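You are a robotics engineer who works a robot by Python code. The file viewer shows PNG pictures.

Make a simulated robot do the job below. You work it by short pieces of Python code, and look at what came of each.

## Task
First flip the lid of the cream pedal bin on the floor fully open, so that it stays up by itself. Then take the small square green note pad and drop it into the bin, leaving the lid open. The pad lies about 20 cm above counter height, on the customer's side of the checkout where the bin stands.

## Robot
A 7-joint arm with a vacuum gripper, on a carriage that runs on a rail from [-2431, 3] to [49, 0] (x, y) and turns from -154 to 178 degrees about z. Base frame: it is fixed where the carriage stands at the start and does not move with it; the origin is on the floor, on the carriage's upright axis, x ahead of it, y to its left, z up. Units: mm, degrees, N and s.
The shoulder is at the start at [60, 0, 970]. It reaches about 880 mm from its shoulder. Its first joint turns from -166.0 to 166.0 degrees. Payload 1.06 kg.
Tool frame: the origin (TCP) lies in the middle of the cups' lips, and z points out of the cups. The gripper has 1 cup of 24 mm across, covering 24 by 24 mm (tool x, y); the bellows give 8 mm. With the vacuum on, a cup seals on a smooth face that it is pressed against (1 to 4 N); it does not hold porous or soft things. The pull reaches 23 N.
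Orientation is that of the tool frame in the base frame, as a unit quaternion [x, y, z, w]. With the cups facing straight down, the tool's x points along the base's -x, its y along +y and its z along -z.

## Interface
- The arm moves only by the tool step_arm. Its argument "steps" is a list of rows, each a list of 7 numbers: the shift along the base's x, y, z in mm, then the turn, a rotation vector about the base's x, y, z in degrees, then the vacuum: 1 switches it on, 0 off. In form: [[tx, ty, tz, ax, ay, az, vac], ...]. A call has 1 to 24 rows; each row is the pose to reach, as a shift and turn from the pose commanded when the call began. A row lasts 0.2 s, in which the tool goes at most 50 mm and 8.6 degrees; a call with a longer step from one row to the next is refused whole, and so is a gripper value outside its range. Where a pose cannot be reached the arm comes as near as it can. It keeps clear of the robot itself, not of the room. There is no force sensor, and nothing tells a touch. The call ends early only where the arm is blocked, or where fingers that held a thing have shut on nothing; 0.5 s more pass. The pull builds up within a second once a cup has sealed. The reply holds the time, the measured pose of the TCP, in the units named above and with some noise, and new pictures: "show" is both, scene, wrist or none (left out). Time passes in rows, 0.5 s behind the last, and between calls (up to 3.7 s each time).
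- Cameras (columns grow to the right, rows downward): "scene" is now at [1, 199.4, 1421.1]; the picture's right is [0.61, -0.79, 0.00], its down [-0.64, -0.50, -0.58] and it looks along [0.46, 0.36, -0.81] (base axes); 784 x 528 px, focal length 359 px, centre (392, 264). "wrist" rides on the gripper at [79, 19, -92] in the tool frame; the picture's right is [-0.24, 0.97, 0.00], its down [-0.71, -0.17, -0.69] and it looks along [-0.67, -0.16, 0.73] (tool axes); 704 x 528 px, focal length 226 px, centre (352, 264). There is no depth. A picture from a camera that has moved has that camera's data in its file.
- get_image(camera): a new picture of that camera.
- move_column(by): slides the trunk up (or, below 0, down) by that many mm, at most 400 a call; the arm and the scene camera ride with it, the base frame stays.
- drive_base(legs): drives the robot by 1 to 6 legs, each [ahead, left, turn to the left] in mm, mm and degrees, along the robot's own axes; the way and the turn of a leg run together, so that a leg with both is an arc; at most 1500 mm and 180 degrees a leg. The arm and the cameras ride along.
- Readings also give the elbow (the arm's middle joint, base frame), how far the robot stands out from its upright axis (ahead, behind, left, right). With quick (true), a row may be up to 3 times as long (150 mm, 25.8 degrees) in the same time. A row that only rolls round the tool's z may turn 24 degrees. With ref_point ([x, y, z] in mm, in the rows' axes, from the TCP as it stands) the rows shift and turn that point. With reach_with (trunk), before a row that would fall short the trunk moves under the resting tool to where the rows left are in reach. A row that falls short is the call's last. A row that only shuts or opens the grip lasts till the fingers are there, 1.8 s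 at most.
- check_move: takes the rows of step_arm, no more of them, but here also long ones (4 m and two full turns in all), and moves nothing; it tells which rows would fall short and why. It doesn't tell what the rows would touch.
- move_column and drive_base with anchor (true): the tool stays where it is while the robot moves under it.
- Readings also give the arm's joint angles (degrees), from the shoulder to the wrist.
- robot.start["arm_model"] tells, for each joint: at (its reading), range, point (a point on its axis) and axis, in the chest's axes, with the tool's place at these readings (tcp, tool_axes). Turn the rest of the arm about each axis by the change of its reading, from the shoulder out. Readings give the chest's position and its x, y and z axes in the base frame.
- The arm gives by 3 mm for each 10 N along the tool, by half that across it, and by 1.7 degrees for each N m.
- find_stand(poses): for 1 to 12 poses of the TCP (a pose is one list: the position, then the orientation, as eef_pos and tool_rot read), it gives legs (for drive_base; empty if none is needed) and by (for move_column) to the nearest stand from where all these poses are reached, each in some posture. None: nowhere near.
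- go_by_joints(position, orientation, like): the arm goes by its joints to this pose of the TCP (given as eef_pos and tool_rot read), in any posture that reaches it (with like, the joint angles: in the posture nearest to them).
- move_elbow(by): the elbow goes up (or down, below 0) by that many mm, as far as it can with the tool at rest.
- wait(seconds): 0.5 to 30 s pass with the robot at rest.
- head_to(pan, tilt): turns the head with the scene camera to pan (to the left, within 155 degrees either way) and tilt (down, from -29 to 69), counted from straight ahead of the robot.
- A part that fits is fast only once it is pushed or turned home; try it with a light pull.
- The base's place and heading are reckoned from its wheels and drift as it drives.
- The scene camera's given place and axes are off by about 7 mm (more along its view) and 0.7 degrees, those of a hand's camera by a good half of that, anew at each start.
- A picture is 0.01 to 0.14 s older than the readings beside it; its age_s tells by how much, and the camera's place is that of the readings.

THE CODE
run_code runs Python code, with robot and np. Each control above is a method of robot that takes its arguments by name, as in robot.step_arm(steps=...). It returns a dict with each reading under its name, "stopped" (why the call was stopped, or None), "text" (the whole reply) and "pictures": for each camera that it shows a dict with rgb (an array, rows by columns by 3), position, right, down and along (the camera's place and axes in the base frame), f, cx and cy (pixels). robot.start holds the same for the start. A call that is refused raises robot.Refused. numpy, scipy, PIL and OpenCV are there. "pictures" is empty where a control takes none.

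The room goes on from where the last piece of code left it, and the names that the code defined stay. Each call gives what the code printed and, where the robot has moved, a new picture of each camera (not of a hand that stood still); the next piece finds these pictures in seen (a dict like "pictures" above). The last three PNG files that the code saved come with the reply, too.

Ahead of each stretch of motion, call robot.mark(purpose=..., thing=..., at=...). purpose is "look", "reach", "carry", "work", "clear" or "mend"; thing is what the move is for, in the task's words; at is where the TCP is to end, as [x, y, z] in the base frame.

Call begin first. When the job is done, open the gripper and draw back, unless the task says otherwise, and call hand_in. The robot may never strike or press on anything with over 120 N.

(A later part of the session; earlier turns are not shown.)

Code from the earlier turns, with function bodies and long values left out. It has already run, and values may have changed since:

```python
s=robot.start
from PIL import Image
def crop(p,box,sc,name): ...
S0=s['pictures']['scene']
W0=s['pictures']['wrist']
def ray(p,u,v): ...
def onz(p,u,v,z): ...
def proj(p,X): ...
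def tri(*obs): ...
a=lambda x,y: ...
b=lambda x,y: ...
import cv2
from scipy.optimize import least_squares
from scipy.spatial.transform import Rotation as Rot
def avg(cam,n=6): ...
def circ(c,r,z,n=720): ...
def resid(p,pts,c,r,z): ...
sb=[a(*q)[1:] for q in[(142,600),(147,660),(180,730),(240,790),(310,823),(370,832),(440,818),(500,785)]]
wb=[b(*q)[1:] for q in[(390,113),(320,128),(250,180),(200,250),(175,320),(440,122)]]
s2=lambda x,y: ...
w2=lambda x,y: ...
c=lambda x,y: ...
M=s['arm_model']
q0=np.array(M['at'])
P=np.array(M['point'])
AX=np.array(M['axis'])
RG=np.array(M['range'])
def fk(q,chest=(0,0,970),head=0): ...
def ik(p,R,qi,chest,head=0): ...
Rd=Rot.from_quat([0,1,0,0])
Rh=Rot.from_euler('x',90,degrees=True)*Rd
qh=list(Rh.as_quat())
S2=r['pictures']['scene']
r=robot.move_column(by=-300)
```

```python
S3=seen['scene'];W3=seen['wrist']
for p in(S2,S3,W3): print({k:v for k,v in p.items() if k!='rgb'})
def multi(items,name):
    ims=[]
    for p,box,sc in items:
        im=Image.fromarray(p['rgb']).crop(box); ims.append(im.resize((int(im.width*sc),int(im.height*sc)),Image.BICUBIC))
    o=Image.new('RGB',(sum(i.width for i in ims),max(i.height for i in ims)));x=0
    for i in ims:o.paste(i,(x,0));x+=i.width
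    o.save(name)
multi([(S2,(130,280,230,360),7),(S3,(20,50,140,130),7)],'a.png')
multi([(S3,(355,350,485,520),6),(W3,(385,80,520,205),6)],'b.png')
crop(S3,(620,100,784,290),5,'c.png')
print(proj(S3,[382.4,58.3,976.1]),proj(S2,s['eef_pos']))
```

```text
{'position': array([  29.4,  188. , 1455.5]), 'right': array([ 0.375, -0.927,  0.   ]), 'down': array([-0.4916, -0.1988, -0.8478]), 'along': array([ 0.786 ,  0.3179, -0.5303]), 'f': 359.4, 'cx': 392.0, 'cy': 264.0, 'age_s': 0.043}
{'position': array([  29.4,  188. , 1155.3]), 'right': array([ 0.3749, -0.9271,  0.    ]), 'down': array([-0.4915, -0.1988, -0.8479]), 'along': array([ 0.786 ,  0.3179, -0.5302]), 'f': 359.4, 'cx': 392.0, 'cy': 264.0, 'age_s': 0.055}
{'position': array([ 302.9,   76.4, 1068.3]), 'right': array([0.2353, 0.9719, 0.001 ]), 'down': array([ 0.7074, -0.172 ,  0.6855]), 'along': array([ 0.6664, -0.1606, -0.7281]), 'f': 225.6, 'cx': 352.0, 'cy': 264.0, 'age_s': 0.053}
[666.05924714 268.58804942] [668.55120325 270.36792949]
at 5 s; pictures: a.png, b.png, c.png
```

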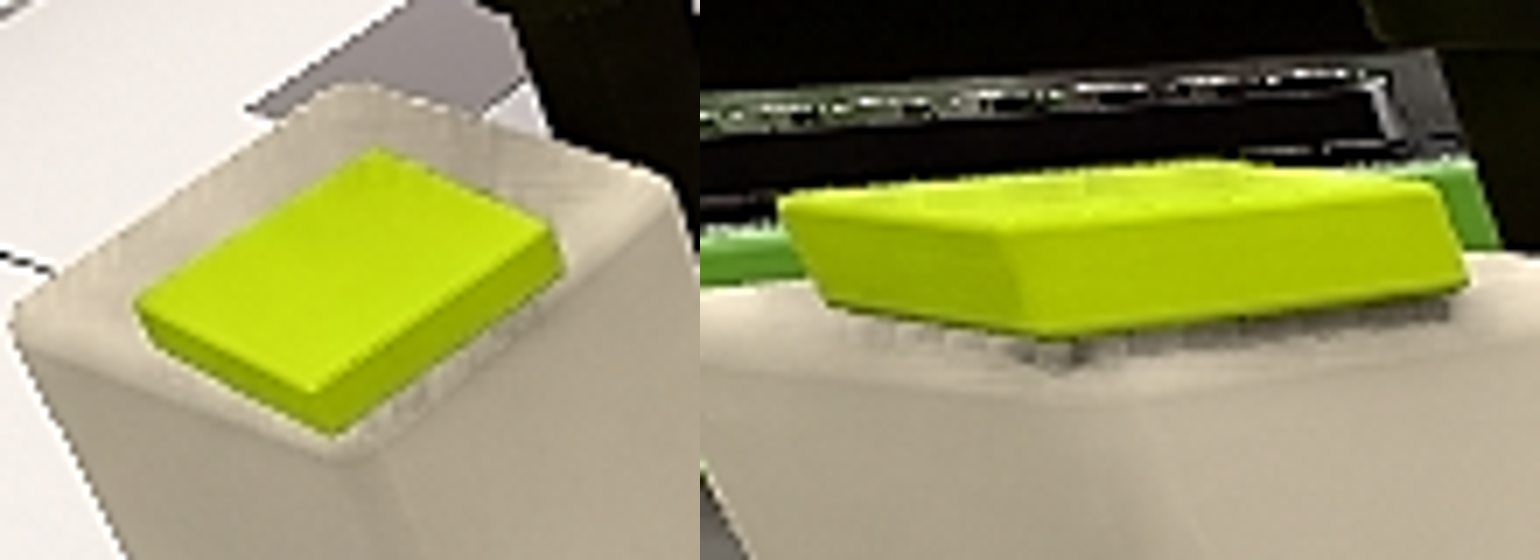

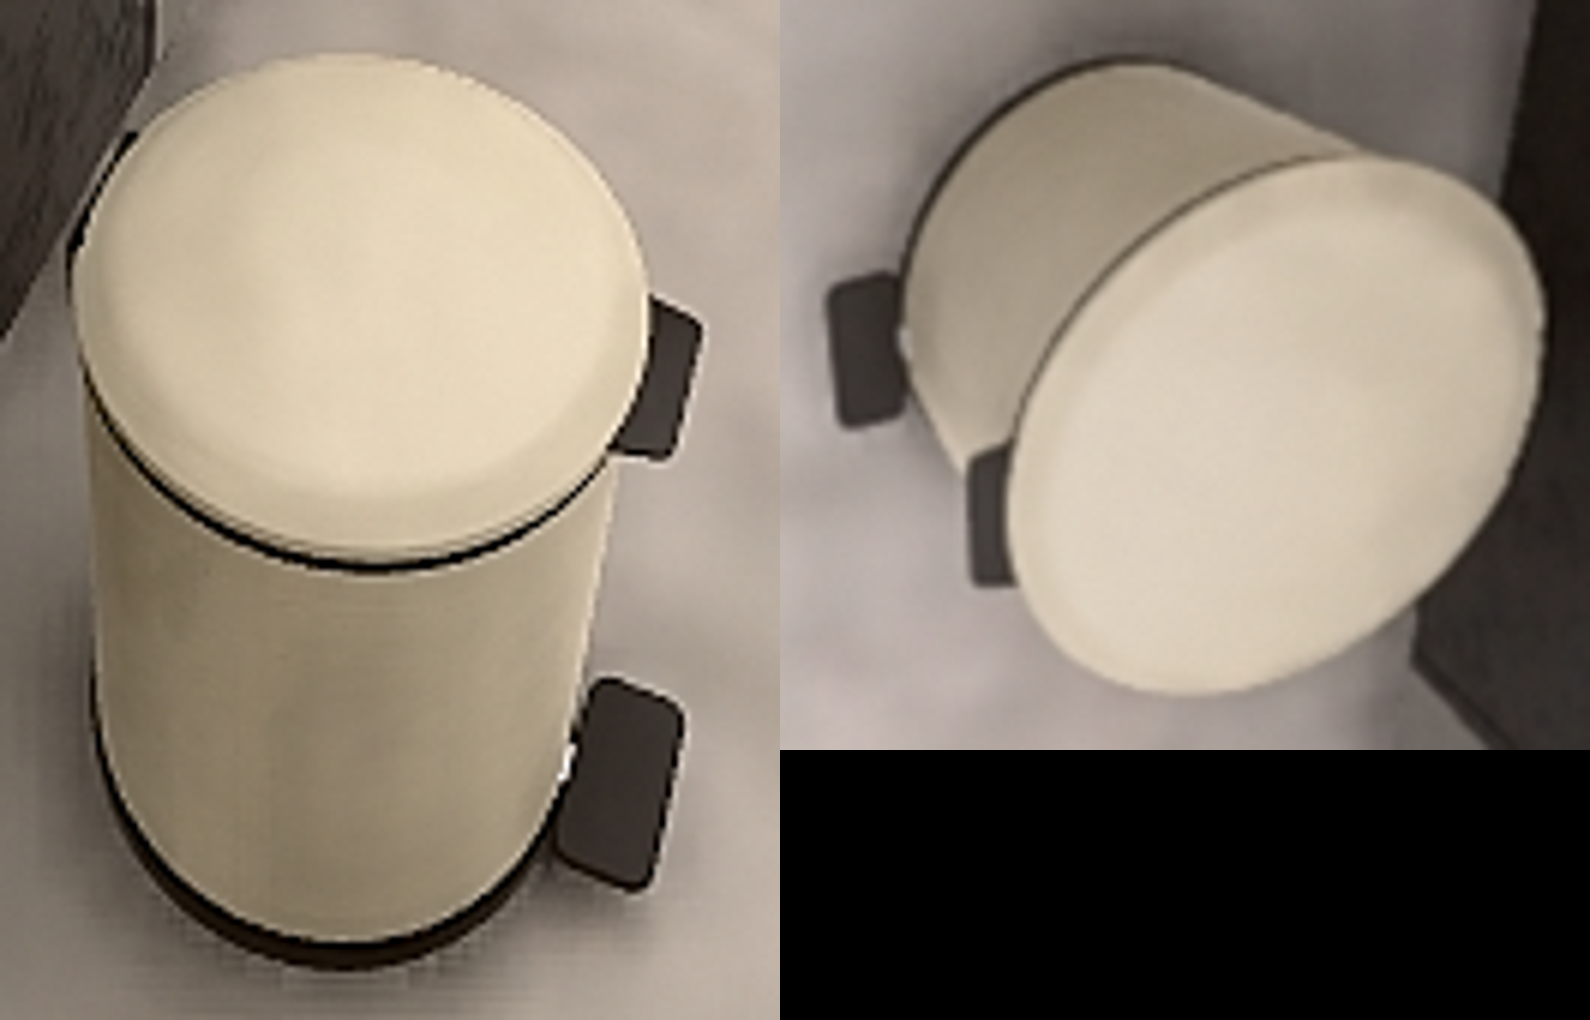

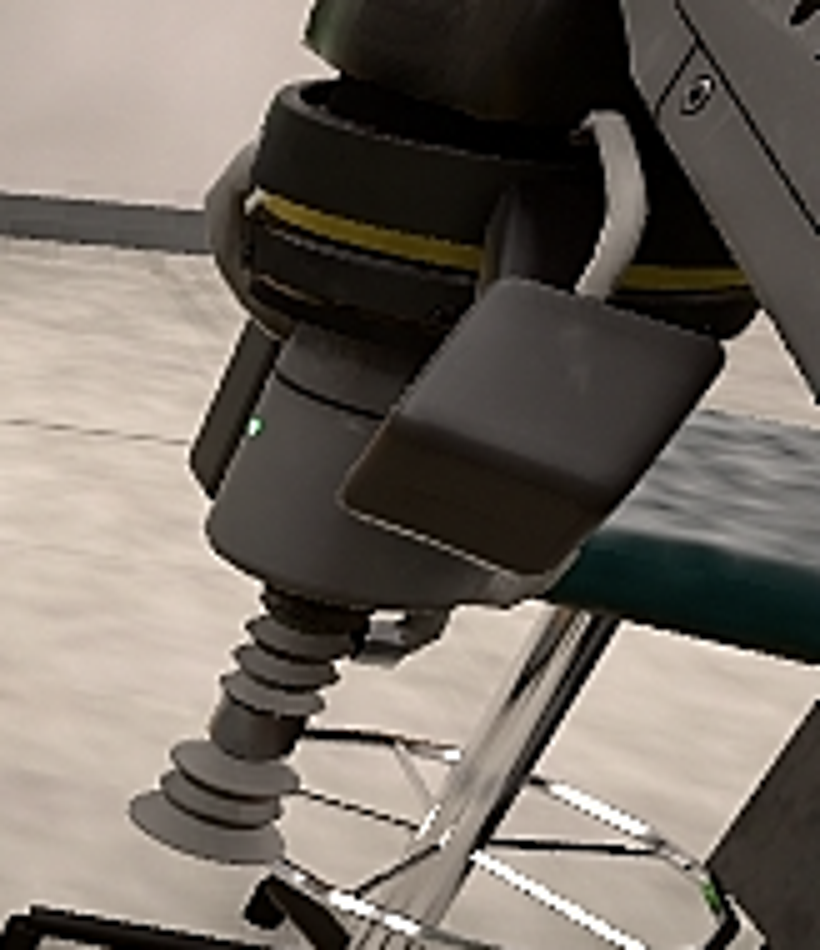

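```python
p2=lambda x,y:(S2,130+x/7,280+y/7); p3=lambda x,y:(S3,20+(x-700)/7,50+y/7)
b3=lambda x,y:(S3,355+x/6,350+y/6); w3=lambda x,y:(W3,385+(x-780)/6,80+y/6); s22=lambda x,y:(S2,x/2,y/2)
OBS={
'pad0':[c(163,258),p2(133,303),p3(778,200)],'pad1':[c(340,162),p2(375,146),p3(1220,158)],
'pad2':[c(485,252),p2(552,226),p3(1432,182)],'pad3':[c(298,352),p2(310,395),p3(1000,230)],
'pad3b':[c(310,398),p2(332,438),p3(1040,340)],
'tabF':[a(759,460),b(222,582),b3(706,320),w3(971,586),s22(919,932)],
'tabN':[a(692,572),b(216,457),b3(672,463),w3(967,457),s22(908,976)],
'pedF':[a(665,713),b(121,477),b3(690,708),w3(842,433)],
'pedN':[a(582,848),b(104,333),b3(646,897),w3(824,287)],
'hingeF':[a(283,160),b3(132,132)],
'panel':[s2(893,517),s22(762,820),b3(152,65),b(678,705),w3(1412,660)],
'l1':[s2(770,410),w2(1274,130),s22(605,745),(S3,279.5,254)],
'l2':[s2(772,446),w2(1213,127),s22(613,785),(S3,286,286)],
'l3':[s2(865,324),w2(1177,341),s22(690,640),(S3,335.5,209)],
'l4':[s2(861,362),w2(1134,320),s22(692,677),(S3,338,236)],
'o1':[s2(974,404),w2(935,449),s22(815,681),(S3,410,291),(W3,488.5,258)],
'poletop':[s22(354,317)],
}
OBS.pop('poletop')
def cam(p,e):
    R=np.array([p['right'],p['down'],p['along']]).T
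    R2=R@Rot.from_rotvec(np.radians(e[:3])).as_matrix()
    q=dict(p);q['position']=p['position']+R@e[3:6];q['right'],q['down'],q['along']=R2.T;return q
KNOWN=[((S3,661.6,265.2),[382.4,58.3,976.1]),((W3,358,252),[382.4,58.3,976.1]),((W0,358,252),s['eef_pos'])]
sb3=[b3(*q)[1:] for q in[(90,700),(103,790),(150,875),(230,943),(345,971),(440,950),(510,895)]]
wb3=[w3(*q)[1:] for q in[(1135,56),(1060,70),(985,120),(930,195),(903,260)]]
FLOOR=[(S0,sb),(W0,wb),(S3,sb3),(W3,wb3)]
def BA(verbose=True):
    global ES,EW,PT
    names=list(OBS);X0=np.array([tri(*OBS[n])[0] for n in names])
    def f(x):
        C=lambda p:cam(p,x[:6] if p['f']>300 else x[6:12])
        r=[x[:3]/.5,x[3:6]/[5,5,8],x[6:9]/.3,x[9:12]/[3,3,4]]
        for i,n in enumerate(names):
            for p,u,v in OBS[n]: r.append((proj(C(p),x[15+3*i:18+3*i])-[u,v])/np.hypot(.5,0.8*p['f']/np.linalg.norm(X0[i]-p['position'])))
        for (p,u,v),X in KNOWN: r.append((proj(C(p),X)-[u,v])/np.hypot(.5,1.0*p['f']/np.linalg.norm(X-p['position'])))
        for p,pts in FLOOR: r.append(np.array(resid(C(p),pts,x[12:14],x[14],2))/4)
        return np.concatenate(r)
    r=least_squares(f,np.r_[np.zeros(12),610,360,128,X0.ravel()],loss='soft_l1')
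    ES,EW=r.x[:6],r.x[6:12];PT={n:r.x[15+3*i:18+3*i] for i,n in enumerate(names)}
    if verbose:
        print(ES.round(2),EW.round(2),'base',r.x[12:15].round(1),'rms',np.sqrt(np.mean(r.fun**2)).round(2),np.abs(r.fun).max().round(1))
        for n in names: print(n,PT[n].round(1))
BA()
CC=lambda p:cam(p,ES if p['f']>300 else EW)
```

```text
[-0.88  0.54 -0.1  -1.39 -1.28 -1.16] [-0.51  0.06 -0.02 -2.57  1.48  0.63] base [614.6 353.1 125.3] rms 0.69 2.8
pad0 [ 250.4  633.6 1118.5]
pad1 [ 304.3  629.  1119.2]
pad2 [ 298.2  575.  1119.1]
pad3 [ 245.7  581.7 1117.8]
pad3b [ 245.7  582.3 1105.4]
tabF [642.4 206.  361.7]
tabN [576.9 206.4 356. ]
pedF [656.5 177.4  48.8]
pedN [565.6 177.7  39.8]
hingeF [648.6 474.5 355.3]
panel [902.9 576.1  97.9]
l1 [439.9 553.4 841.4]
l2 [440.5 552.9 776.8]
l3 [620.  547.  849.3]
l4 [623.6 548.6 781.2]
o1 [1214.6  569.7  217.7]
at 5 s; pictures: none, as the robot has not moved
```

```python
robot.mark(purpose="reach",thing="lid of the cream pedal bin",at=[386,185,976])
r=robot.drive_base(legs=[[46,0,0],[0,0,20]]); print(r['text'])
cmdP=np.array(r['eef_pos'],float);cmdR=Rot.from_quat(r['tool_rot'])
def rows_of(poses,vac):
    return [list(map(float,np.r_[np.asarray(p)-cmdP,np.degrees((R*cmdR.inv()).as_rotvec())]))+[vac if np.isscalar(vac) else vac[i]] for i,(p,R) in enumerate(poses)]
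def line(p1,R1,n,p0=None,R0=None,ease=True):
    p0=cmdP if p0 is None else np.asarray(p0,float);R0=cmdR if R0 is None else R0
    rv=(R1*R0.inv()).as_rotvec();out=[]
    for i in range(1,n+1):
        t=i/n
        if ease:t=0.35*t+0.65*(1-np.cos(np.pi*t))/2
        out.append((p0+(np.asarray(p1,float)-p0)*t,Rot.from_rotvec(rv*t)*R0))
    return out
def go(poses,vac,show='none',**k):
    global cmdP,cmdR
    r=robot.step_arm(steps=rows_of(poses,vac),show=show,**k);print(r['text'])
    if r['stopped']: cmdP=np.array(r['eef_pos'],float);cmdR=Rot.from_quat(r['tool_rot']);print('STOPPED',r['stopped'])
    else: cmdP=np.array(poses[-1][0],float);cmdR=poses[-1][1];print('err',(r['eef_pos']-cmdP).round(1),np.degrees((Rot.from_quat(r['tool_rot'])*cmdR.inv()).as_rotvec()).round(1))
    return r
path=line([590,150,450],Rh,6)+[([610,165,325],Rh),([610,220,325],Rh)]+[([610,478-258*np.cos(t),338+258*np.sin(t)],Rh) for t in np.radians(np.arange(0,111,10))]
print(robot.check_move(steps=rows_of(path,0))['text'])
q=np.array(r['joint angles'])
for p,R in path:
    q,e=ik(np.array(p),R.as_matrix(),q,np.array(r['chest position']),r['robot x, y, heading'][2]);print(np.round(p),q.round(),round(e,1),fk(q,np.array(r['chest position']),r['robot x, y, heading'][2])[2][3].round())
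```

```text
clock: 7.5
eef_pos: [385.3, 182.5, 975.4]
tool_rot: [-0.169, 0.986, 0.0, 0.0]
joint angles: [-3.9, -2.7, 5.9, 69.6, 0.3, 113.1, 9.9]
elbow: [122.3, 31.9, 1004.8]
trunk travel left (down, up): [-77.0, 513.0]
robot x, y, heading: [44.4, -0.4, 19.5]
stands out: [427.0, 2571.0, 1016.0, 218.0]
chest position: [45.7, 0.0, 668.9]
chest axes: [[0.9424, 0.3344, 0.0], [-0.3344, 0.9424, 0.0], [0.0, 0.0, 1.0]]
head pan, tilt: [22.0, 32.0]
every row is in reach
[406. 179. 922.] [ -1.  -6.   2.  83.   9. 101.   6.] 0.0 [ 106.   22. 1002.]
[442. 173. 829.] [  3.  -5.  -5. 100.  25.  84.  -6.] 0.0 [ 111.   19. 1002.]
[488. 166. 713.] [ 11.   7.  -8. 112.  49.  73. -31.] 0.0 [181.  27. 993.]
[533. 159. 597.] [ 21.  31.  -4. 111.  69.  77. -56.] 0.0 [305.  11. 934.]
[569. 153. 504.] [ 28.  54.   1. 100.  77.  85. -66.] 0.0 [390. -22. 832.]
[590. 150. 450.] [ 31.  69.   4.  88.  80.  90. -67.] 0.0 [419. -39. 755.]
[610 165 325] [ 28.  91.   4.  64.  80.  90. -65.] 0.0 [429. -28. 624.]
[610 220 325] [ 24.  91.   7.  65.  83.  85. -65.] 0.0 [432.  -1. 625.]
[610. 220. 338.] [ 24.  89.   7.  67.  83.  85. -66.] 0.0 [434.  -3. 639.]
[610. 224. 383.] [ 24.  81.   8.  75.  83.  84. -66.] 0.0 [434.  -4. 684.]
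[610. 236. 426.] [ 24.  74.   9.  81.  84.  83. -65.] 0.0 [430.  -0. 724.]
[610. 255. 467.] [ 23.  68.  10.  86.  86.  81. -63.] 0.0 [423.   7. 758.]
[610. 280. 504.] [ 21.  63.  12.  89.  88.  79. -61.] 0.0 [414.  17. 786.]
[610. 312. 536.] [ 19.  59.  14.  90.  90.  76. -59.] 0.0 [406.  30. 807.]
[610. 349. 561.] [ 16.  57.  16.  89.  92.  73. -57.] 0.0 [399.  46. 819.]
[610. 390. 580.] [ 13.  56.  17.  87.  95.  69. -55.] 0.0 [394.  64. 824.]
[610. 433. 592.] [  9.  57.  19.  83.  96.  65. -53.] 0.0 [392.  84. 820.]
[610. 478. 596.] [  5.  59.  20.  78.  98.  61. -51.] 0.0 [392. 108. 808.]
[610. 523. 592.] [  1.  63.  20.  71.  98.  57. -49.] 0.0 [392. 134. 788.]
[610. 566. 580.] [ -4.  69.  20.  61.  98.  54. -46.] 0.0 [391. 162. 758.]
at 8 s; pictures: scene, wrist
```

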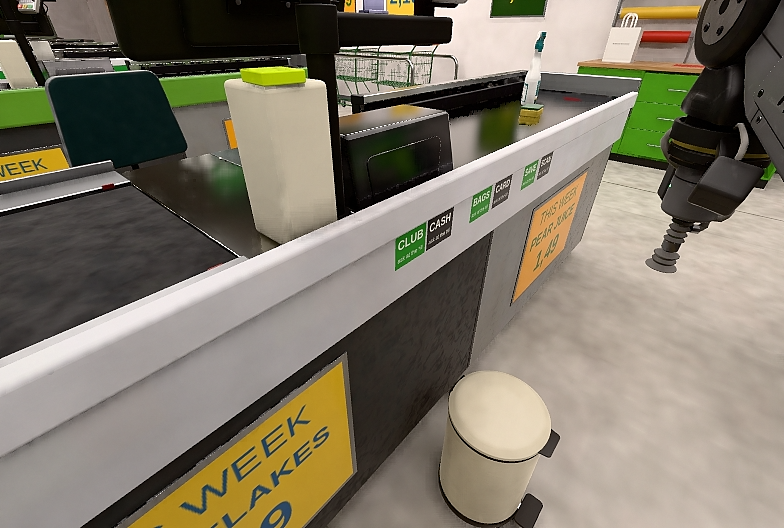

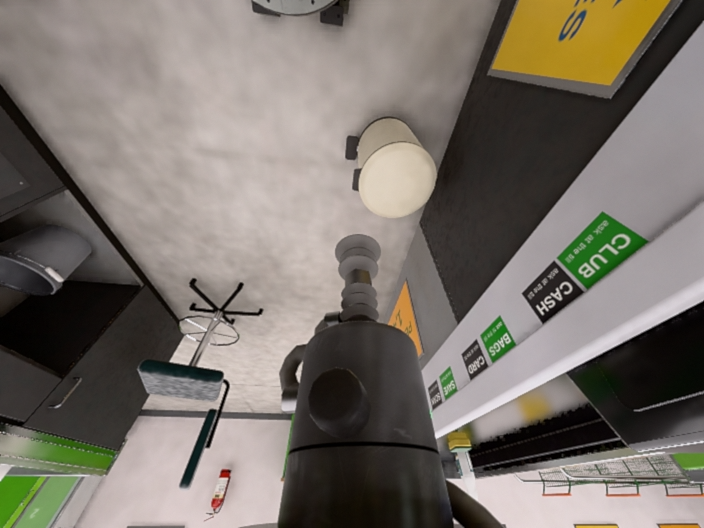

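```python
S4=seen['scene'];W4=seen['wrist']
robot.mark(purpose="reach",thing="lid of the cream pedal bin",at=[610,220,330])
r=go(line([595,155,420],Rh,18),0)
```

```text
clock: 11.6
eef_pos: [596.2, 155.5, 420.0]
tool_rot: [-0.002, 0.708, 0.706, 0.001]
joint angles: [27.9, 73.9, 1.5, 83.2, 81.9, 91.7, -67.5]
elbow: [427.6, -25.7, 726.3]
joints allow a turn about the tool's z of: [240.0, -100.0]
trunk travel left (down, up): [-77.0, 513.0]
robot x, y, heading: [44.3, -0.3, 19.6]
stands out: [591.0, 2571.0, 1016.0, 277.0]
chest position: [45.6, 0.1, 669.1]
chest axes: [[0.9423, 0.3347, 0.0], [-0.3347, 0.9423, 0.0], [0.0, 0.0, 1.0]]
head pan, tilt: [22.0, 32.0]
err [1.2 0.5 0. ] [-0.2 -0.2  0.1]
at 12 s; pictures: scene, wrist
```

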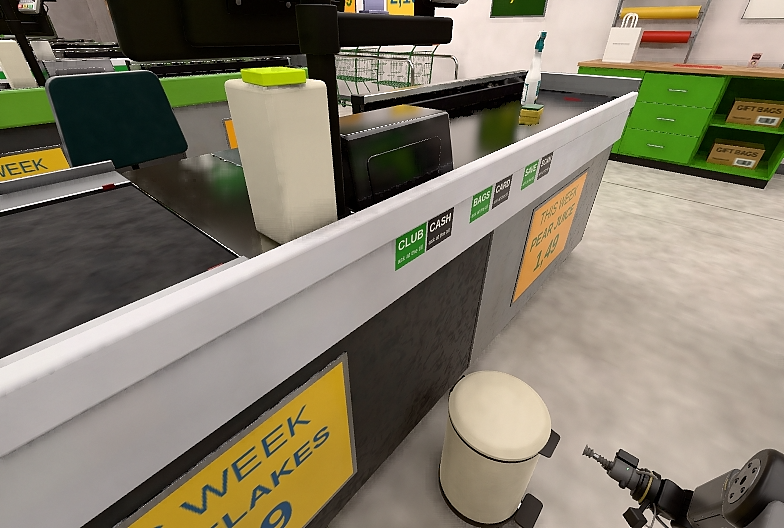

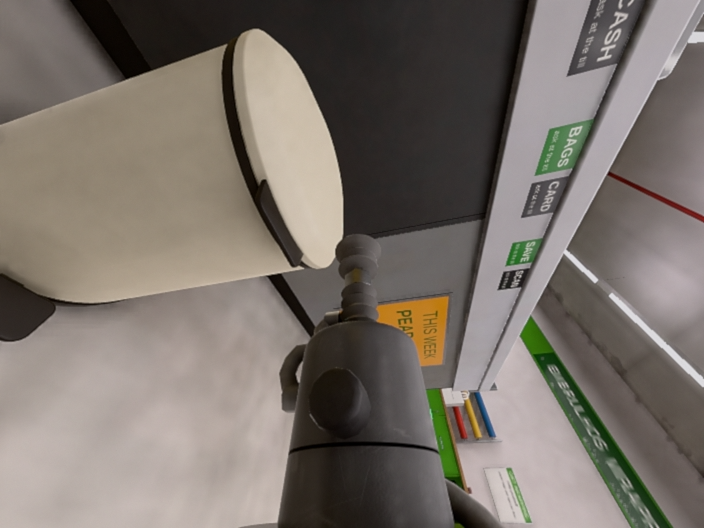

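```python
S5=seen['scene'];W5=seen['wrist'];E5=r['eef_pos']
def bright(p,g=0.55):
    q=dict(p);q['rgb']=(255*(p['rgb']/255.)**g).astype(np.uint8);return q
multi([(bright(W5),(235,160,335,280),8),(S5,(525,415,615,485),8)],'a.png')
multi([(bright(W5),(200,15,360,285),3.5),(S5,(435,360,570,480),7)],'b.png')
for n in('tabF','tabN'): print(n,(proj(CC(W5),PT[n])-[235,160])*8,(proj(CC(S5),PT[n])-[525,415])*8+[800,0])
print((proj(CC(S5),E5)-[525,415])*8+[800,0])
```

```text
tabF [548.00398828 854.82676892] [1093.80217497  171.50419804]
tabN [208.9897594  340.20659923] [1003.0611576   347.88794733]
[1283.72352379  287.81482322]
at 12 s; pictures: a.png, b.png
```

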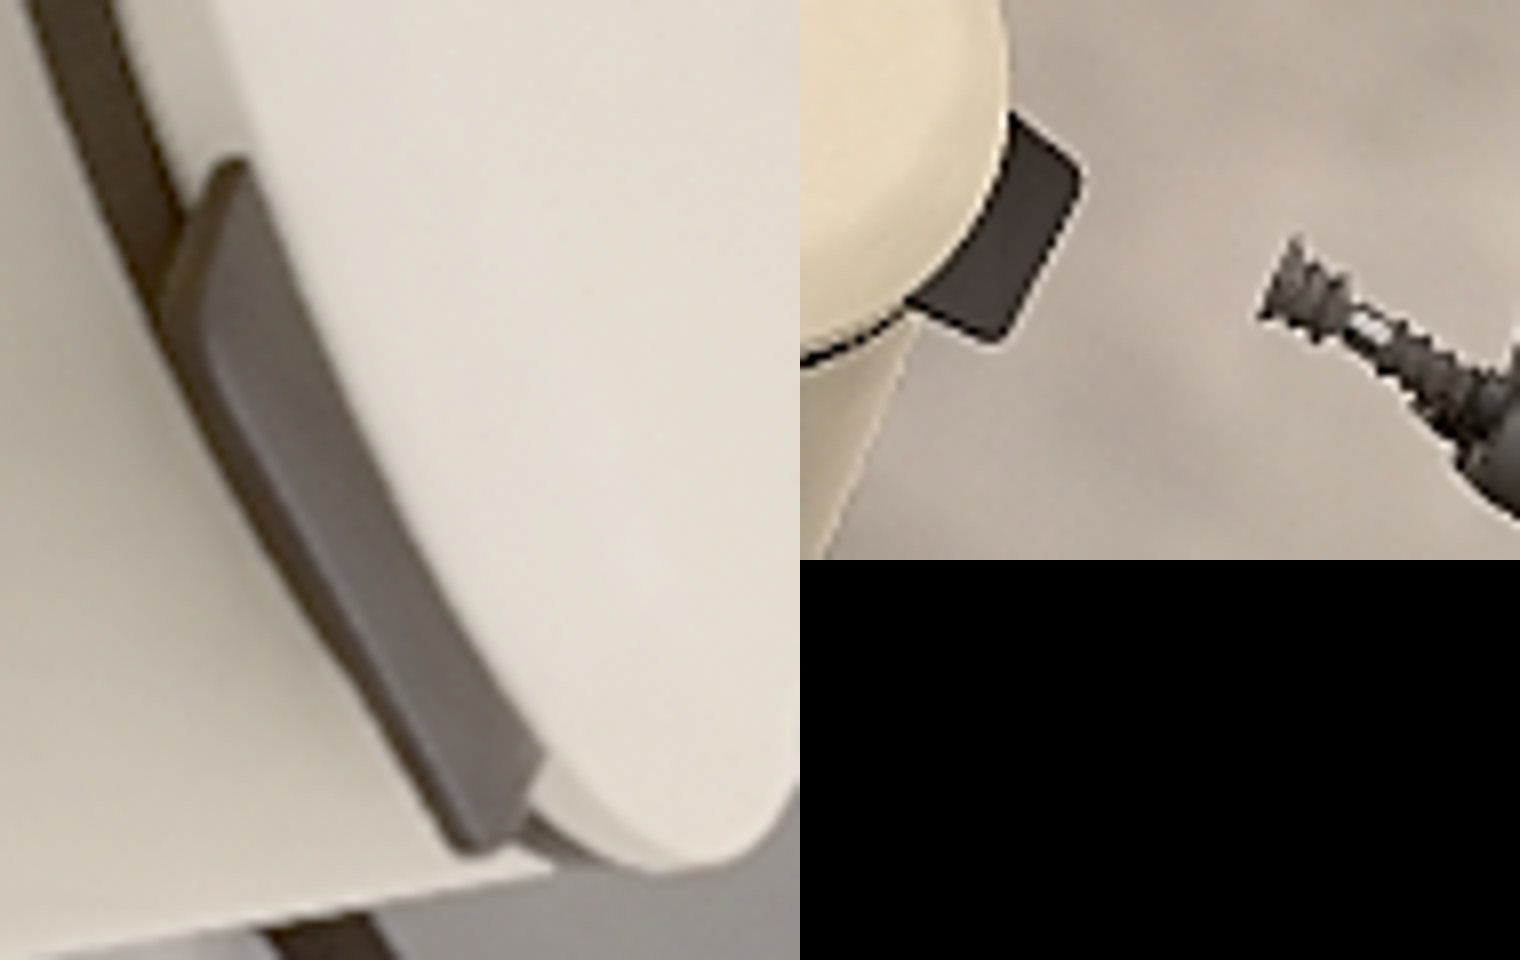

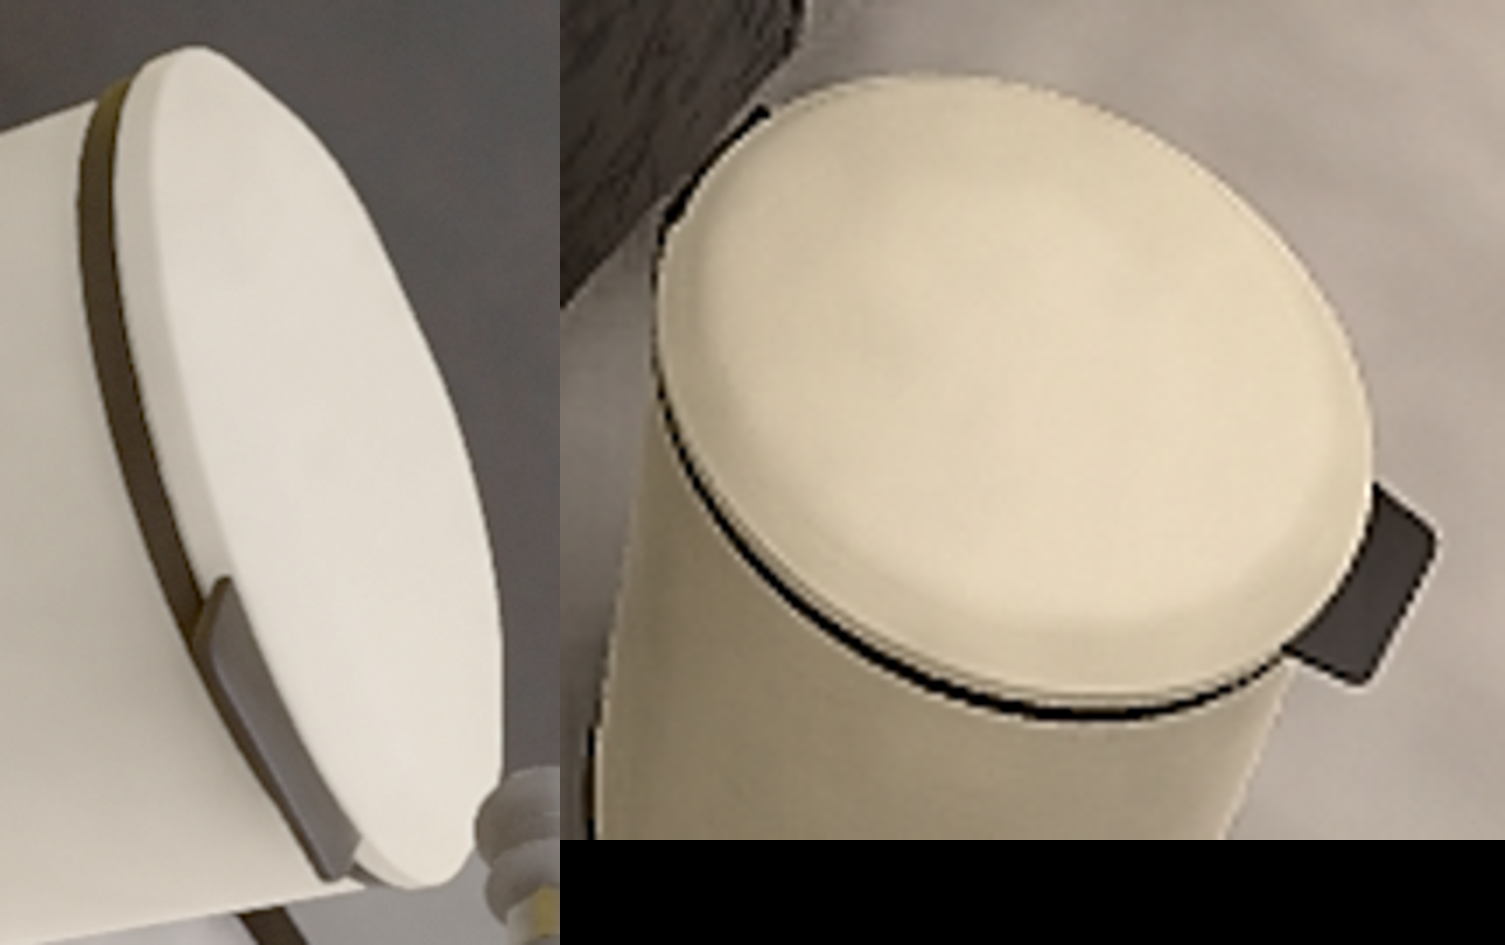

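```python
def bez(ps,n,ease=True):
    ps=np.array(ps,float);out=[]
    for i in range(1,n+1):
        t=i/n
        if ease:t=0.35*t+0.65*(1-np.cos(np.pi*t))/2
        q=ps.copy()
        while len(q)>1:q=q[:-1]*(1-t)+q[1:]*t
        out.append(q[0])
    return out
r=go([(p,Rh) for p in bez([cmdP,[607,158,330],[609,198,326]],6)],0,show='both')
S6=r['pictures']['scene'];W6=r['pictures']['wrist'];E6=r['eef_pos']
multi([(bright(W6),(310,160,440,300),7),(S6,(515,420,595,500),7)],'a.png')
crop(bright(W6),(0,0,704,528),2,'b.png')
```

```text
clock: 13.3
eef_pos: [610.8, 198.3, 326.3]
tool_rot: [-0.003, 0.708, 0.706, 0.001]
joint angles: [24.8, 91.2, 4.6, 64.2, 83.0, 87.9, -65.4]
elbow: [430.8, -4.0, 623.5]
joints allow a turn about the tool's z of: [230.0, -110.0]
trunk travel left (down, up): [-77.0, 513.0]
robot x, y, heading: [44.3, -0.3, 19.6]
stands out: [620.0, 2571.0, 1016.0, 242.0]
chest position: [45.6, 0.1, 669.1]
chest axes: [[0.9423, 0.3347, 0.0], [-0.3347, 0.9423, 0.0], [0.0, 0.0, 1.0]]
head pan, tilt: [22.0, 32.0]
err [1.8 0.3 0.3] [-0.2 -0.3  0.2]
at 13 s; pictures: scene, wrist, a.png, b.png
```

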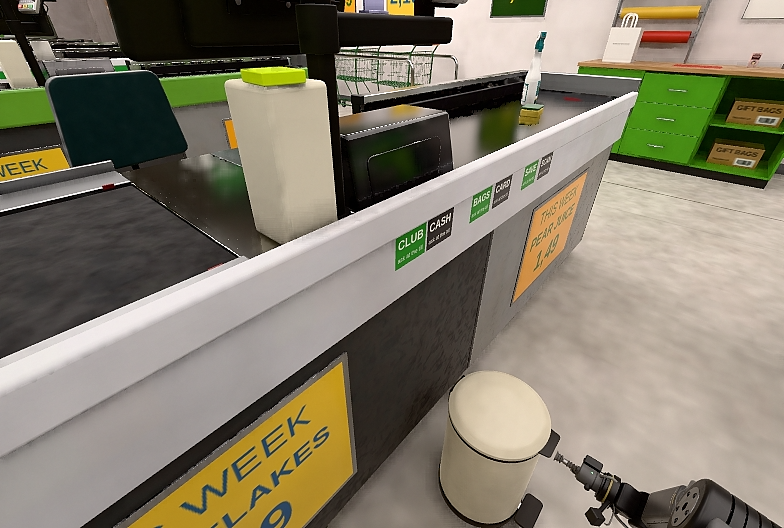

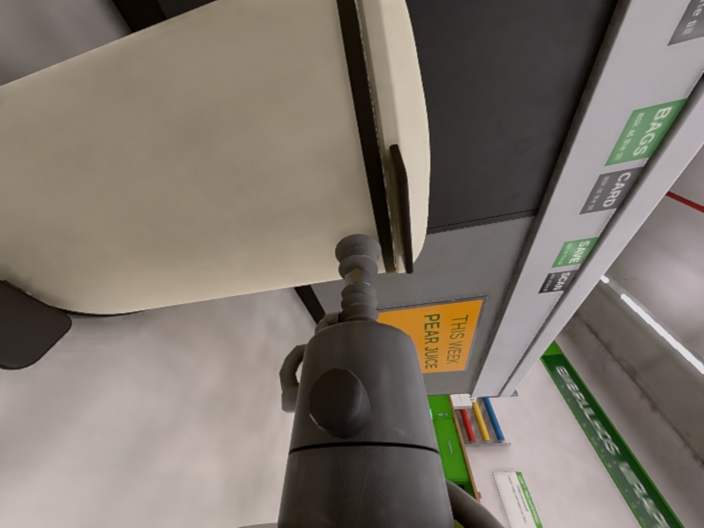

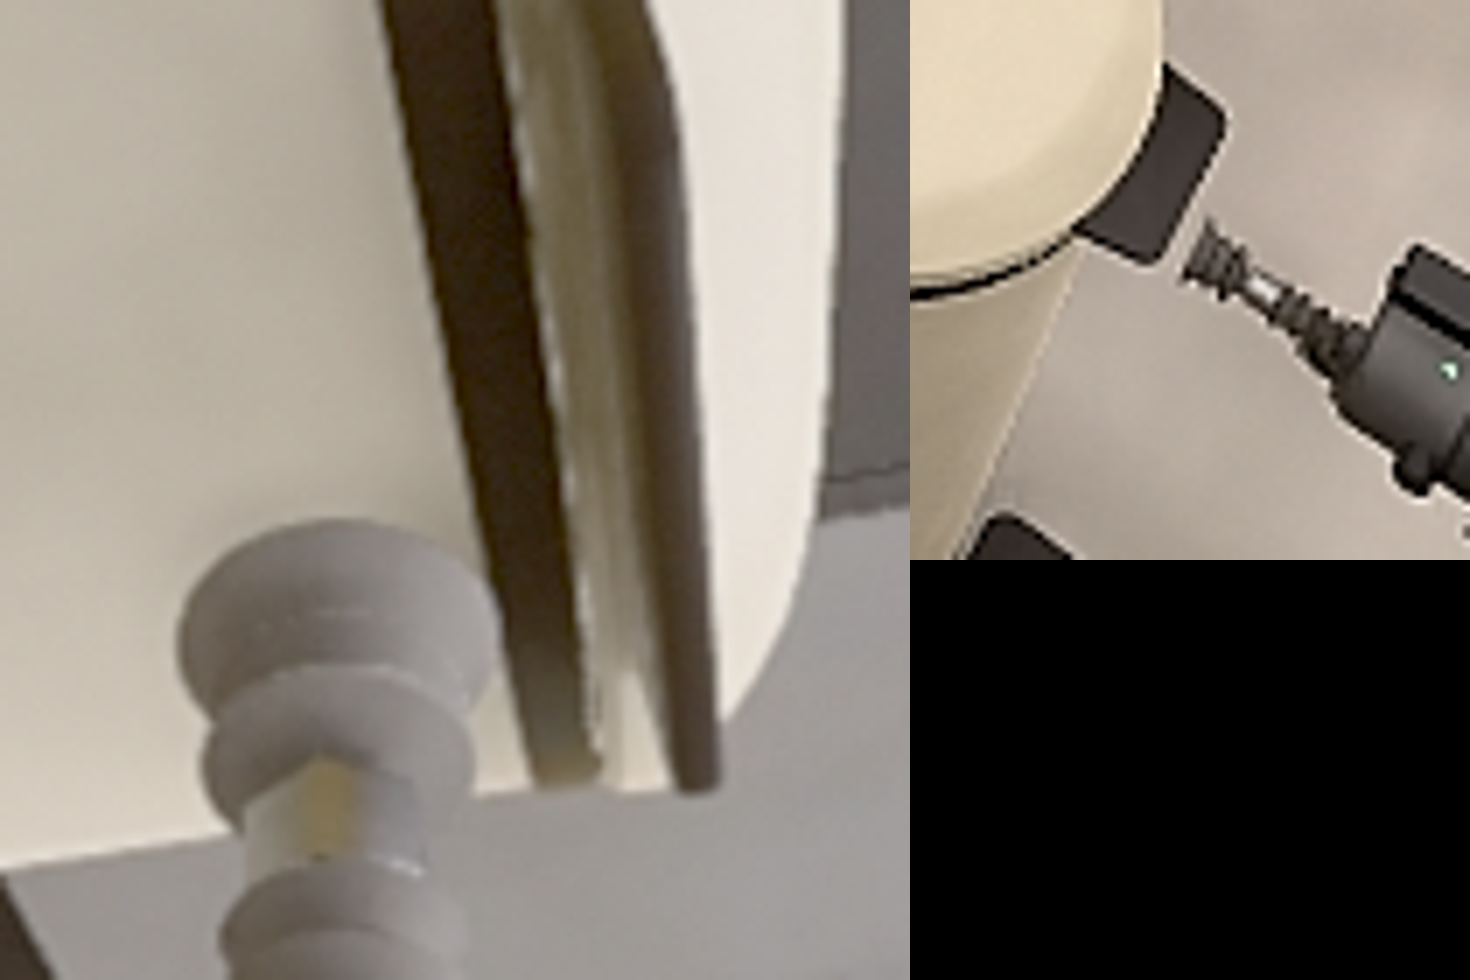

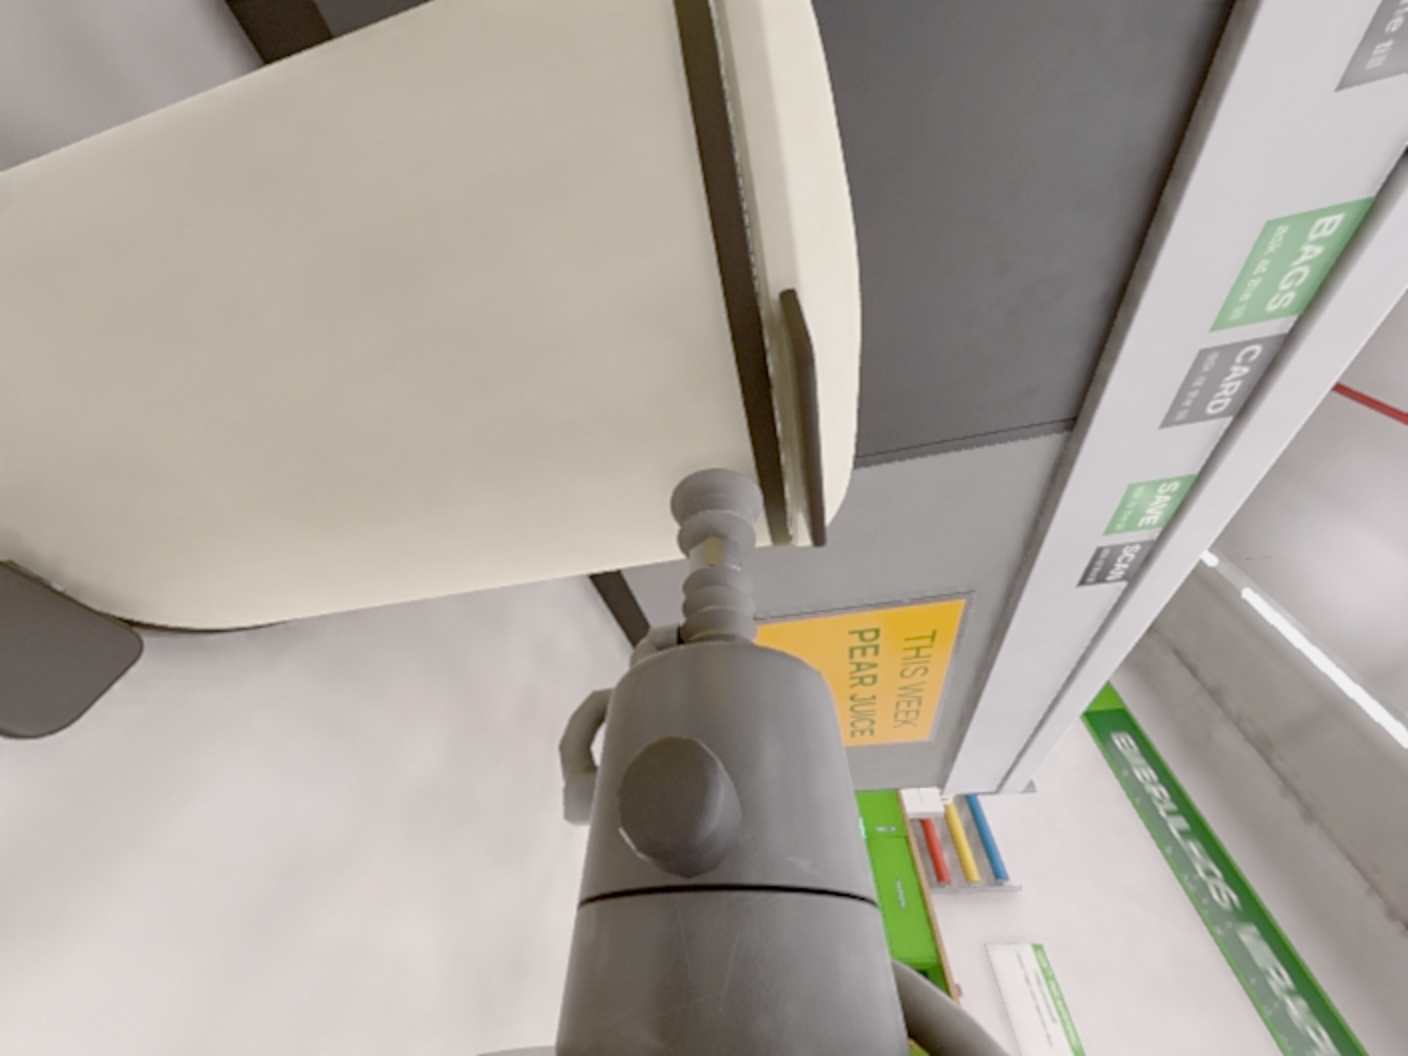

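```python
w5=lambda x,y:(CC(W5),235+x/8,160+y/8); w6=lambda x,y:(CC(W6),310+x/7,160+y/7); w62=lambda x,y:(CC(W6),x/2,y/2)
s5=lambda x,y:(CC(S5),525+(x-800)/8,415+y/8); w5b=lambda x,y:(CC(W5),200+x/3.5,15+y/3.5); s5b=lambda x,y:(CC(S5),435+(x-560)/7,360+y/7)
print('root top',tri(w5(245,158),w62(795,290)),tri(w5(245,158),w62(795,290),s5(906,300)))
print('root bot',tri(w5(218,163),w62(780,294)))
print('far',tri(w5(472,855),w6(698,795)),tri(w5(472,855),w6(698,795),s5(1083,178)))
band=[w5b(*q) for q in[(90,120),(78,200),(82,300),(102,420),(135,530),(175,625)]]+[w5(20,0),w5(130,258),w5(250,503)]+[w62(*q) for q in[(673,0),(690,110),(708,215),(728,325)]]+[w6(377,0),w6(430,290),w6(490,580),w6(530,765)]
rim=[s5b(*q) for q in[(660,400),(715,515),(800,610),(930,690),(1080,724),(1200,705),(1280,660),(655,280)]]
def f(x): return [resid(p,[(u,v)],x[:2],x[2],x[3])[0]*abs(ray(p,u,v)[1][2]) for p,u,v in rim]+[np.min(np.linalg.norm(proj(p,circ(x[:2],x[2],x[3],6000)[3000:])-[u,v],axis=1)) for p,u,v in band]
rr=least_squares(f,[612,353,125,335],diff_step=1e-3);print(rr.x.round(1),rr.fun.round(1))
for z in (345,350,355): print('hinge',onz(*s5b(765,107),z).round(1),onz(*s5b(665,215),z).round(1),'tab',onz(*s5(1087,170),z).round(1),onz(*s5(1000,348),z).round(1))
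print(proj(CC(S6),E6),(515+(1195-910)/7,420+249/7),proj(CC(S5),E5),s5(1278,277)[1:])
```

```text
root top (array([571.3, 230.5, 355.4]), [0.6, 0.6]) (array([572.1, 232.2, 355.3]), [1.1, 0.5, 0.6])
root bot (array([571.9, 232.3, 351.7]), [0.7, 0.7])
far (array([641.1, 205.9, 353.1]), [0.5, 0.5]) (array([643.6, 207.9, 353. ]), [1.5, 0.4, 1.1])
[611.2 351.5 123.6 337.2] [-0.3 -2.1 -2.1 -1.5 -0.8 -0.9 -0.5  1.9  2.2  0.7  0.9  1.6  1.4  0.3
  0.4  1.4  1.5  0.7  0.   0.2  0.2  0.2  0.1  0.5  0.5]
hinge [658.4 478.5 345. ] [588.1 479.9 345. ] tab [654.7 208.  345. ] [584.1 207.3 345. ]
hinge [654.4 476.8 350. ] [584.5 478.1 350. ] tab [650.8 207.9 350. ] [580.6 207.2 350. ]
hinge [650.4 475.  355. ] [581.  476.3 355. ] tab [646.8 207.8 355. ] [577. 207. 355.]
[556.22243886 456.83848273] (555.7142857142857, 455.57142857142856) [585.46544047 450.9768529 ] (584.75, 449.625)
at 13 s; pictures: none, as the robot has not moved
```

```python
HY,HZ=476.5,346.5
def arc(th):
    t=np.radians(th);R=254.5+4.5*min(1,max(0,th)/70)
    return np.array([609,HY-R*np.cos(t)+5*np.sin(t),HZ+R*np.sin(t)+5*np.cos(t)-12])
ts=np.arange(1,23)/22; ths=-1.5+90*(0.35*ts+0.65*(1-np.cos(np.pi*ts))/2)
poses=[(np.array([609,213,327.]),Rh),(np.array([609,221.5,331.]),Rh)]+[(arc(t),Rh) for t in ths]
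robot.mark(purpose="work",thing="lid of the cream pedal bin",at=list(map(float,poses[-1][0].round())))
r=go(poses,0,show='both')
S7=r['pictures']['scene'];W7=r['pictures']['wrist']
crop(S7,(390,270,610,528),4,'a.png')
```

```text
clock: 18.5
eef_pos: [609.2, 473.6, 592.8]
tool_rot: [0.0, 0.706, 0.708, 0.0]
joint angles: [3.7, 59.1, 16.9, 78.3, 99.4, 63.2, -51.7]
elbow: [387.8, 112.7, 809.0]
joints allow a turn about the tool's z of: [220.0, -120.0]
trunk travel left (down, up): [-77.0, 513.0]
robot x, y, heading: [44.3, -0.3, 19.6]
stands out: [710.0, 2571.0, 1016.0, 218.0]
chest position: [45.7, 0.1, 669.1]
chest axes: [[0.9423, 0.3347, 0.0], [-0.3347, 0.9423, 0.0], [0.0, 0.0, 1.0]]
head pan, tilt: [22.0, 32.0]
err [ 0.2 -1.1 -0.7] [0.2 0.  0. ]
at 19 s; pictures: scene, wrist, a.png
```

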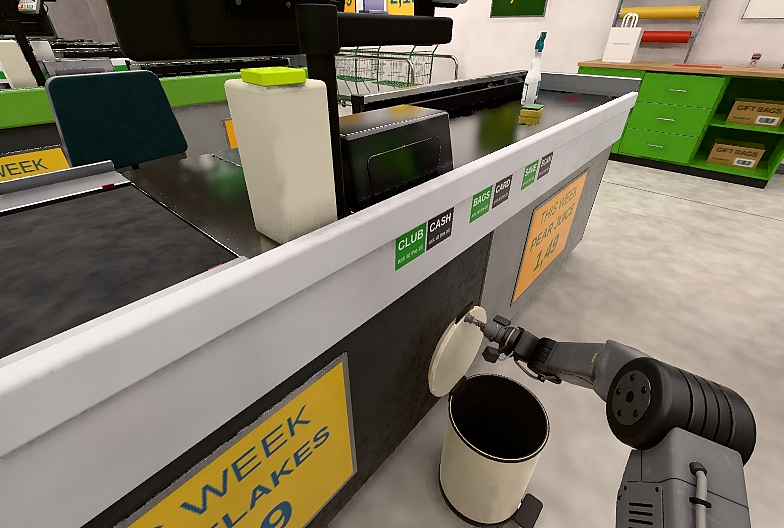

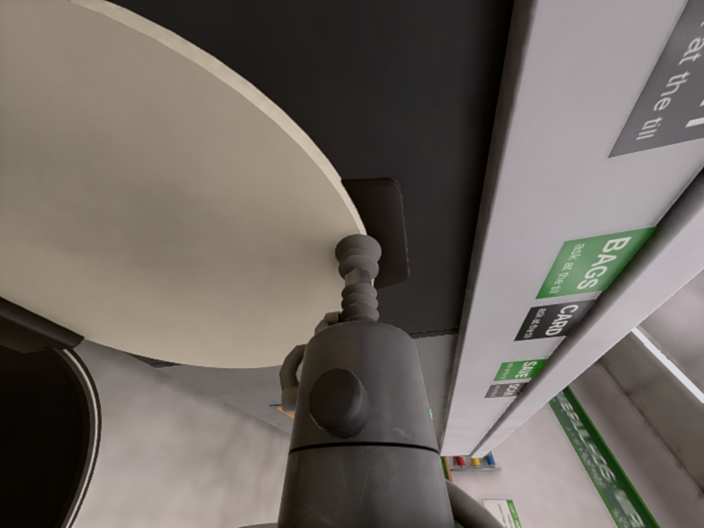

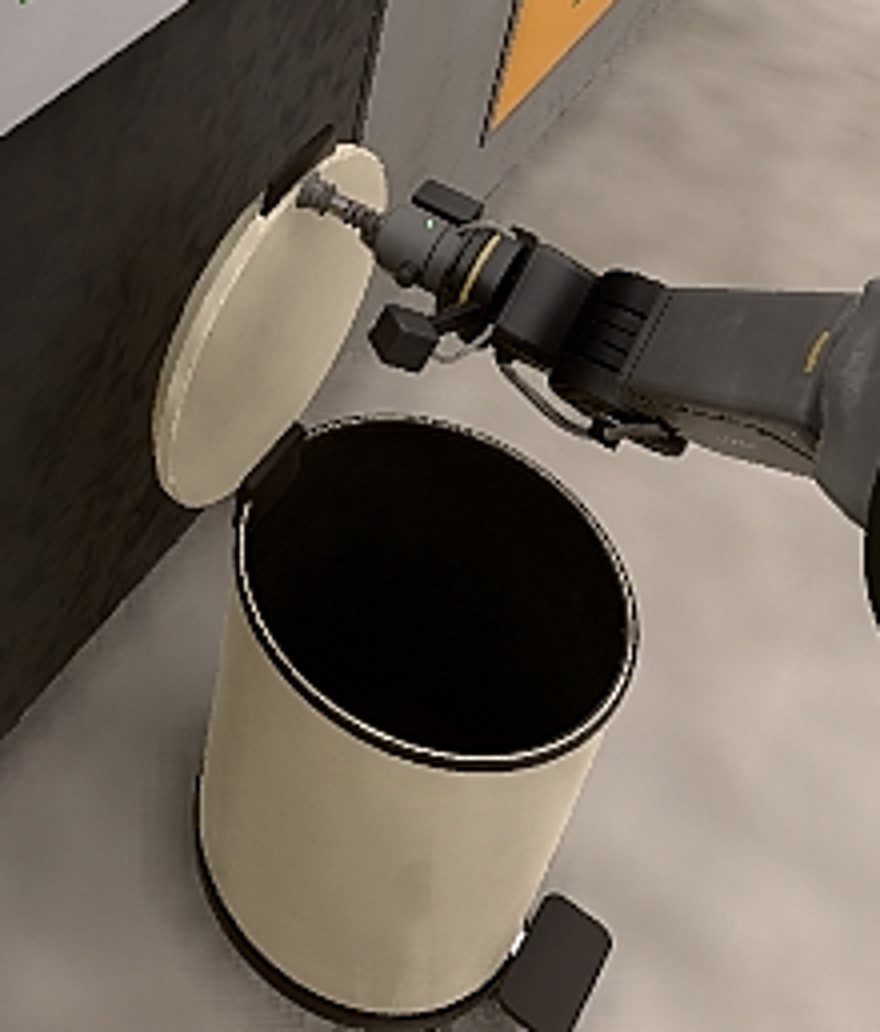

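```python
S8=seen['scene'];W8=seen['wrist']
def lidpt(th,R,e,x): 
    t=np.radians(th);return np.array([x,HY-R*np.cos(t)+e*np.sin(t),HZ+R*np.sin(t)+e*np.cos(t)])
def overlay(p,th,box,sc,g=.6):
    im=np.array(Image.fromarray(bright(p,g)['rgb']).crop(box).resize((int((box[2]-box[0])*sc),int((box[3]-box[1])*sc)),Image.BICUBIC))
    pts=[lidpt(th,125+123*np.cos(t),0,610+123*np.sin(t)) for t in np.linspace(0,6.28,50)]+[lidpt(th,270,5,x) for x in np.linspace(574,645,8)]+list(circ([611,351.5],123.6,345,50))+list(circ([612,352],125,2,50))
    for X in pts:
        if (X-p['position'])@p['along']<20: continue
        u=(proj(CC(p),X)-box[:2])*sc
        cv2.circle(im,(int(u[0]),int(u[1])),2,(255,0,0),-1)
    return im
Image.fromarray(overlay(W8,89.5,(0,0,704,528),2)).save('a.png');Image.fromarray(overlay(S8,89.5,(400,280,580,528),4)).save('b.png')
multi([(bright(W7),(310,160,440,330),5),(bright(W8),(310,160,440,330),5)],'c.png')
```

```text
at 19 s; pictures: a.png, b.png, c.png
```

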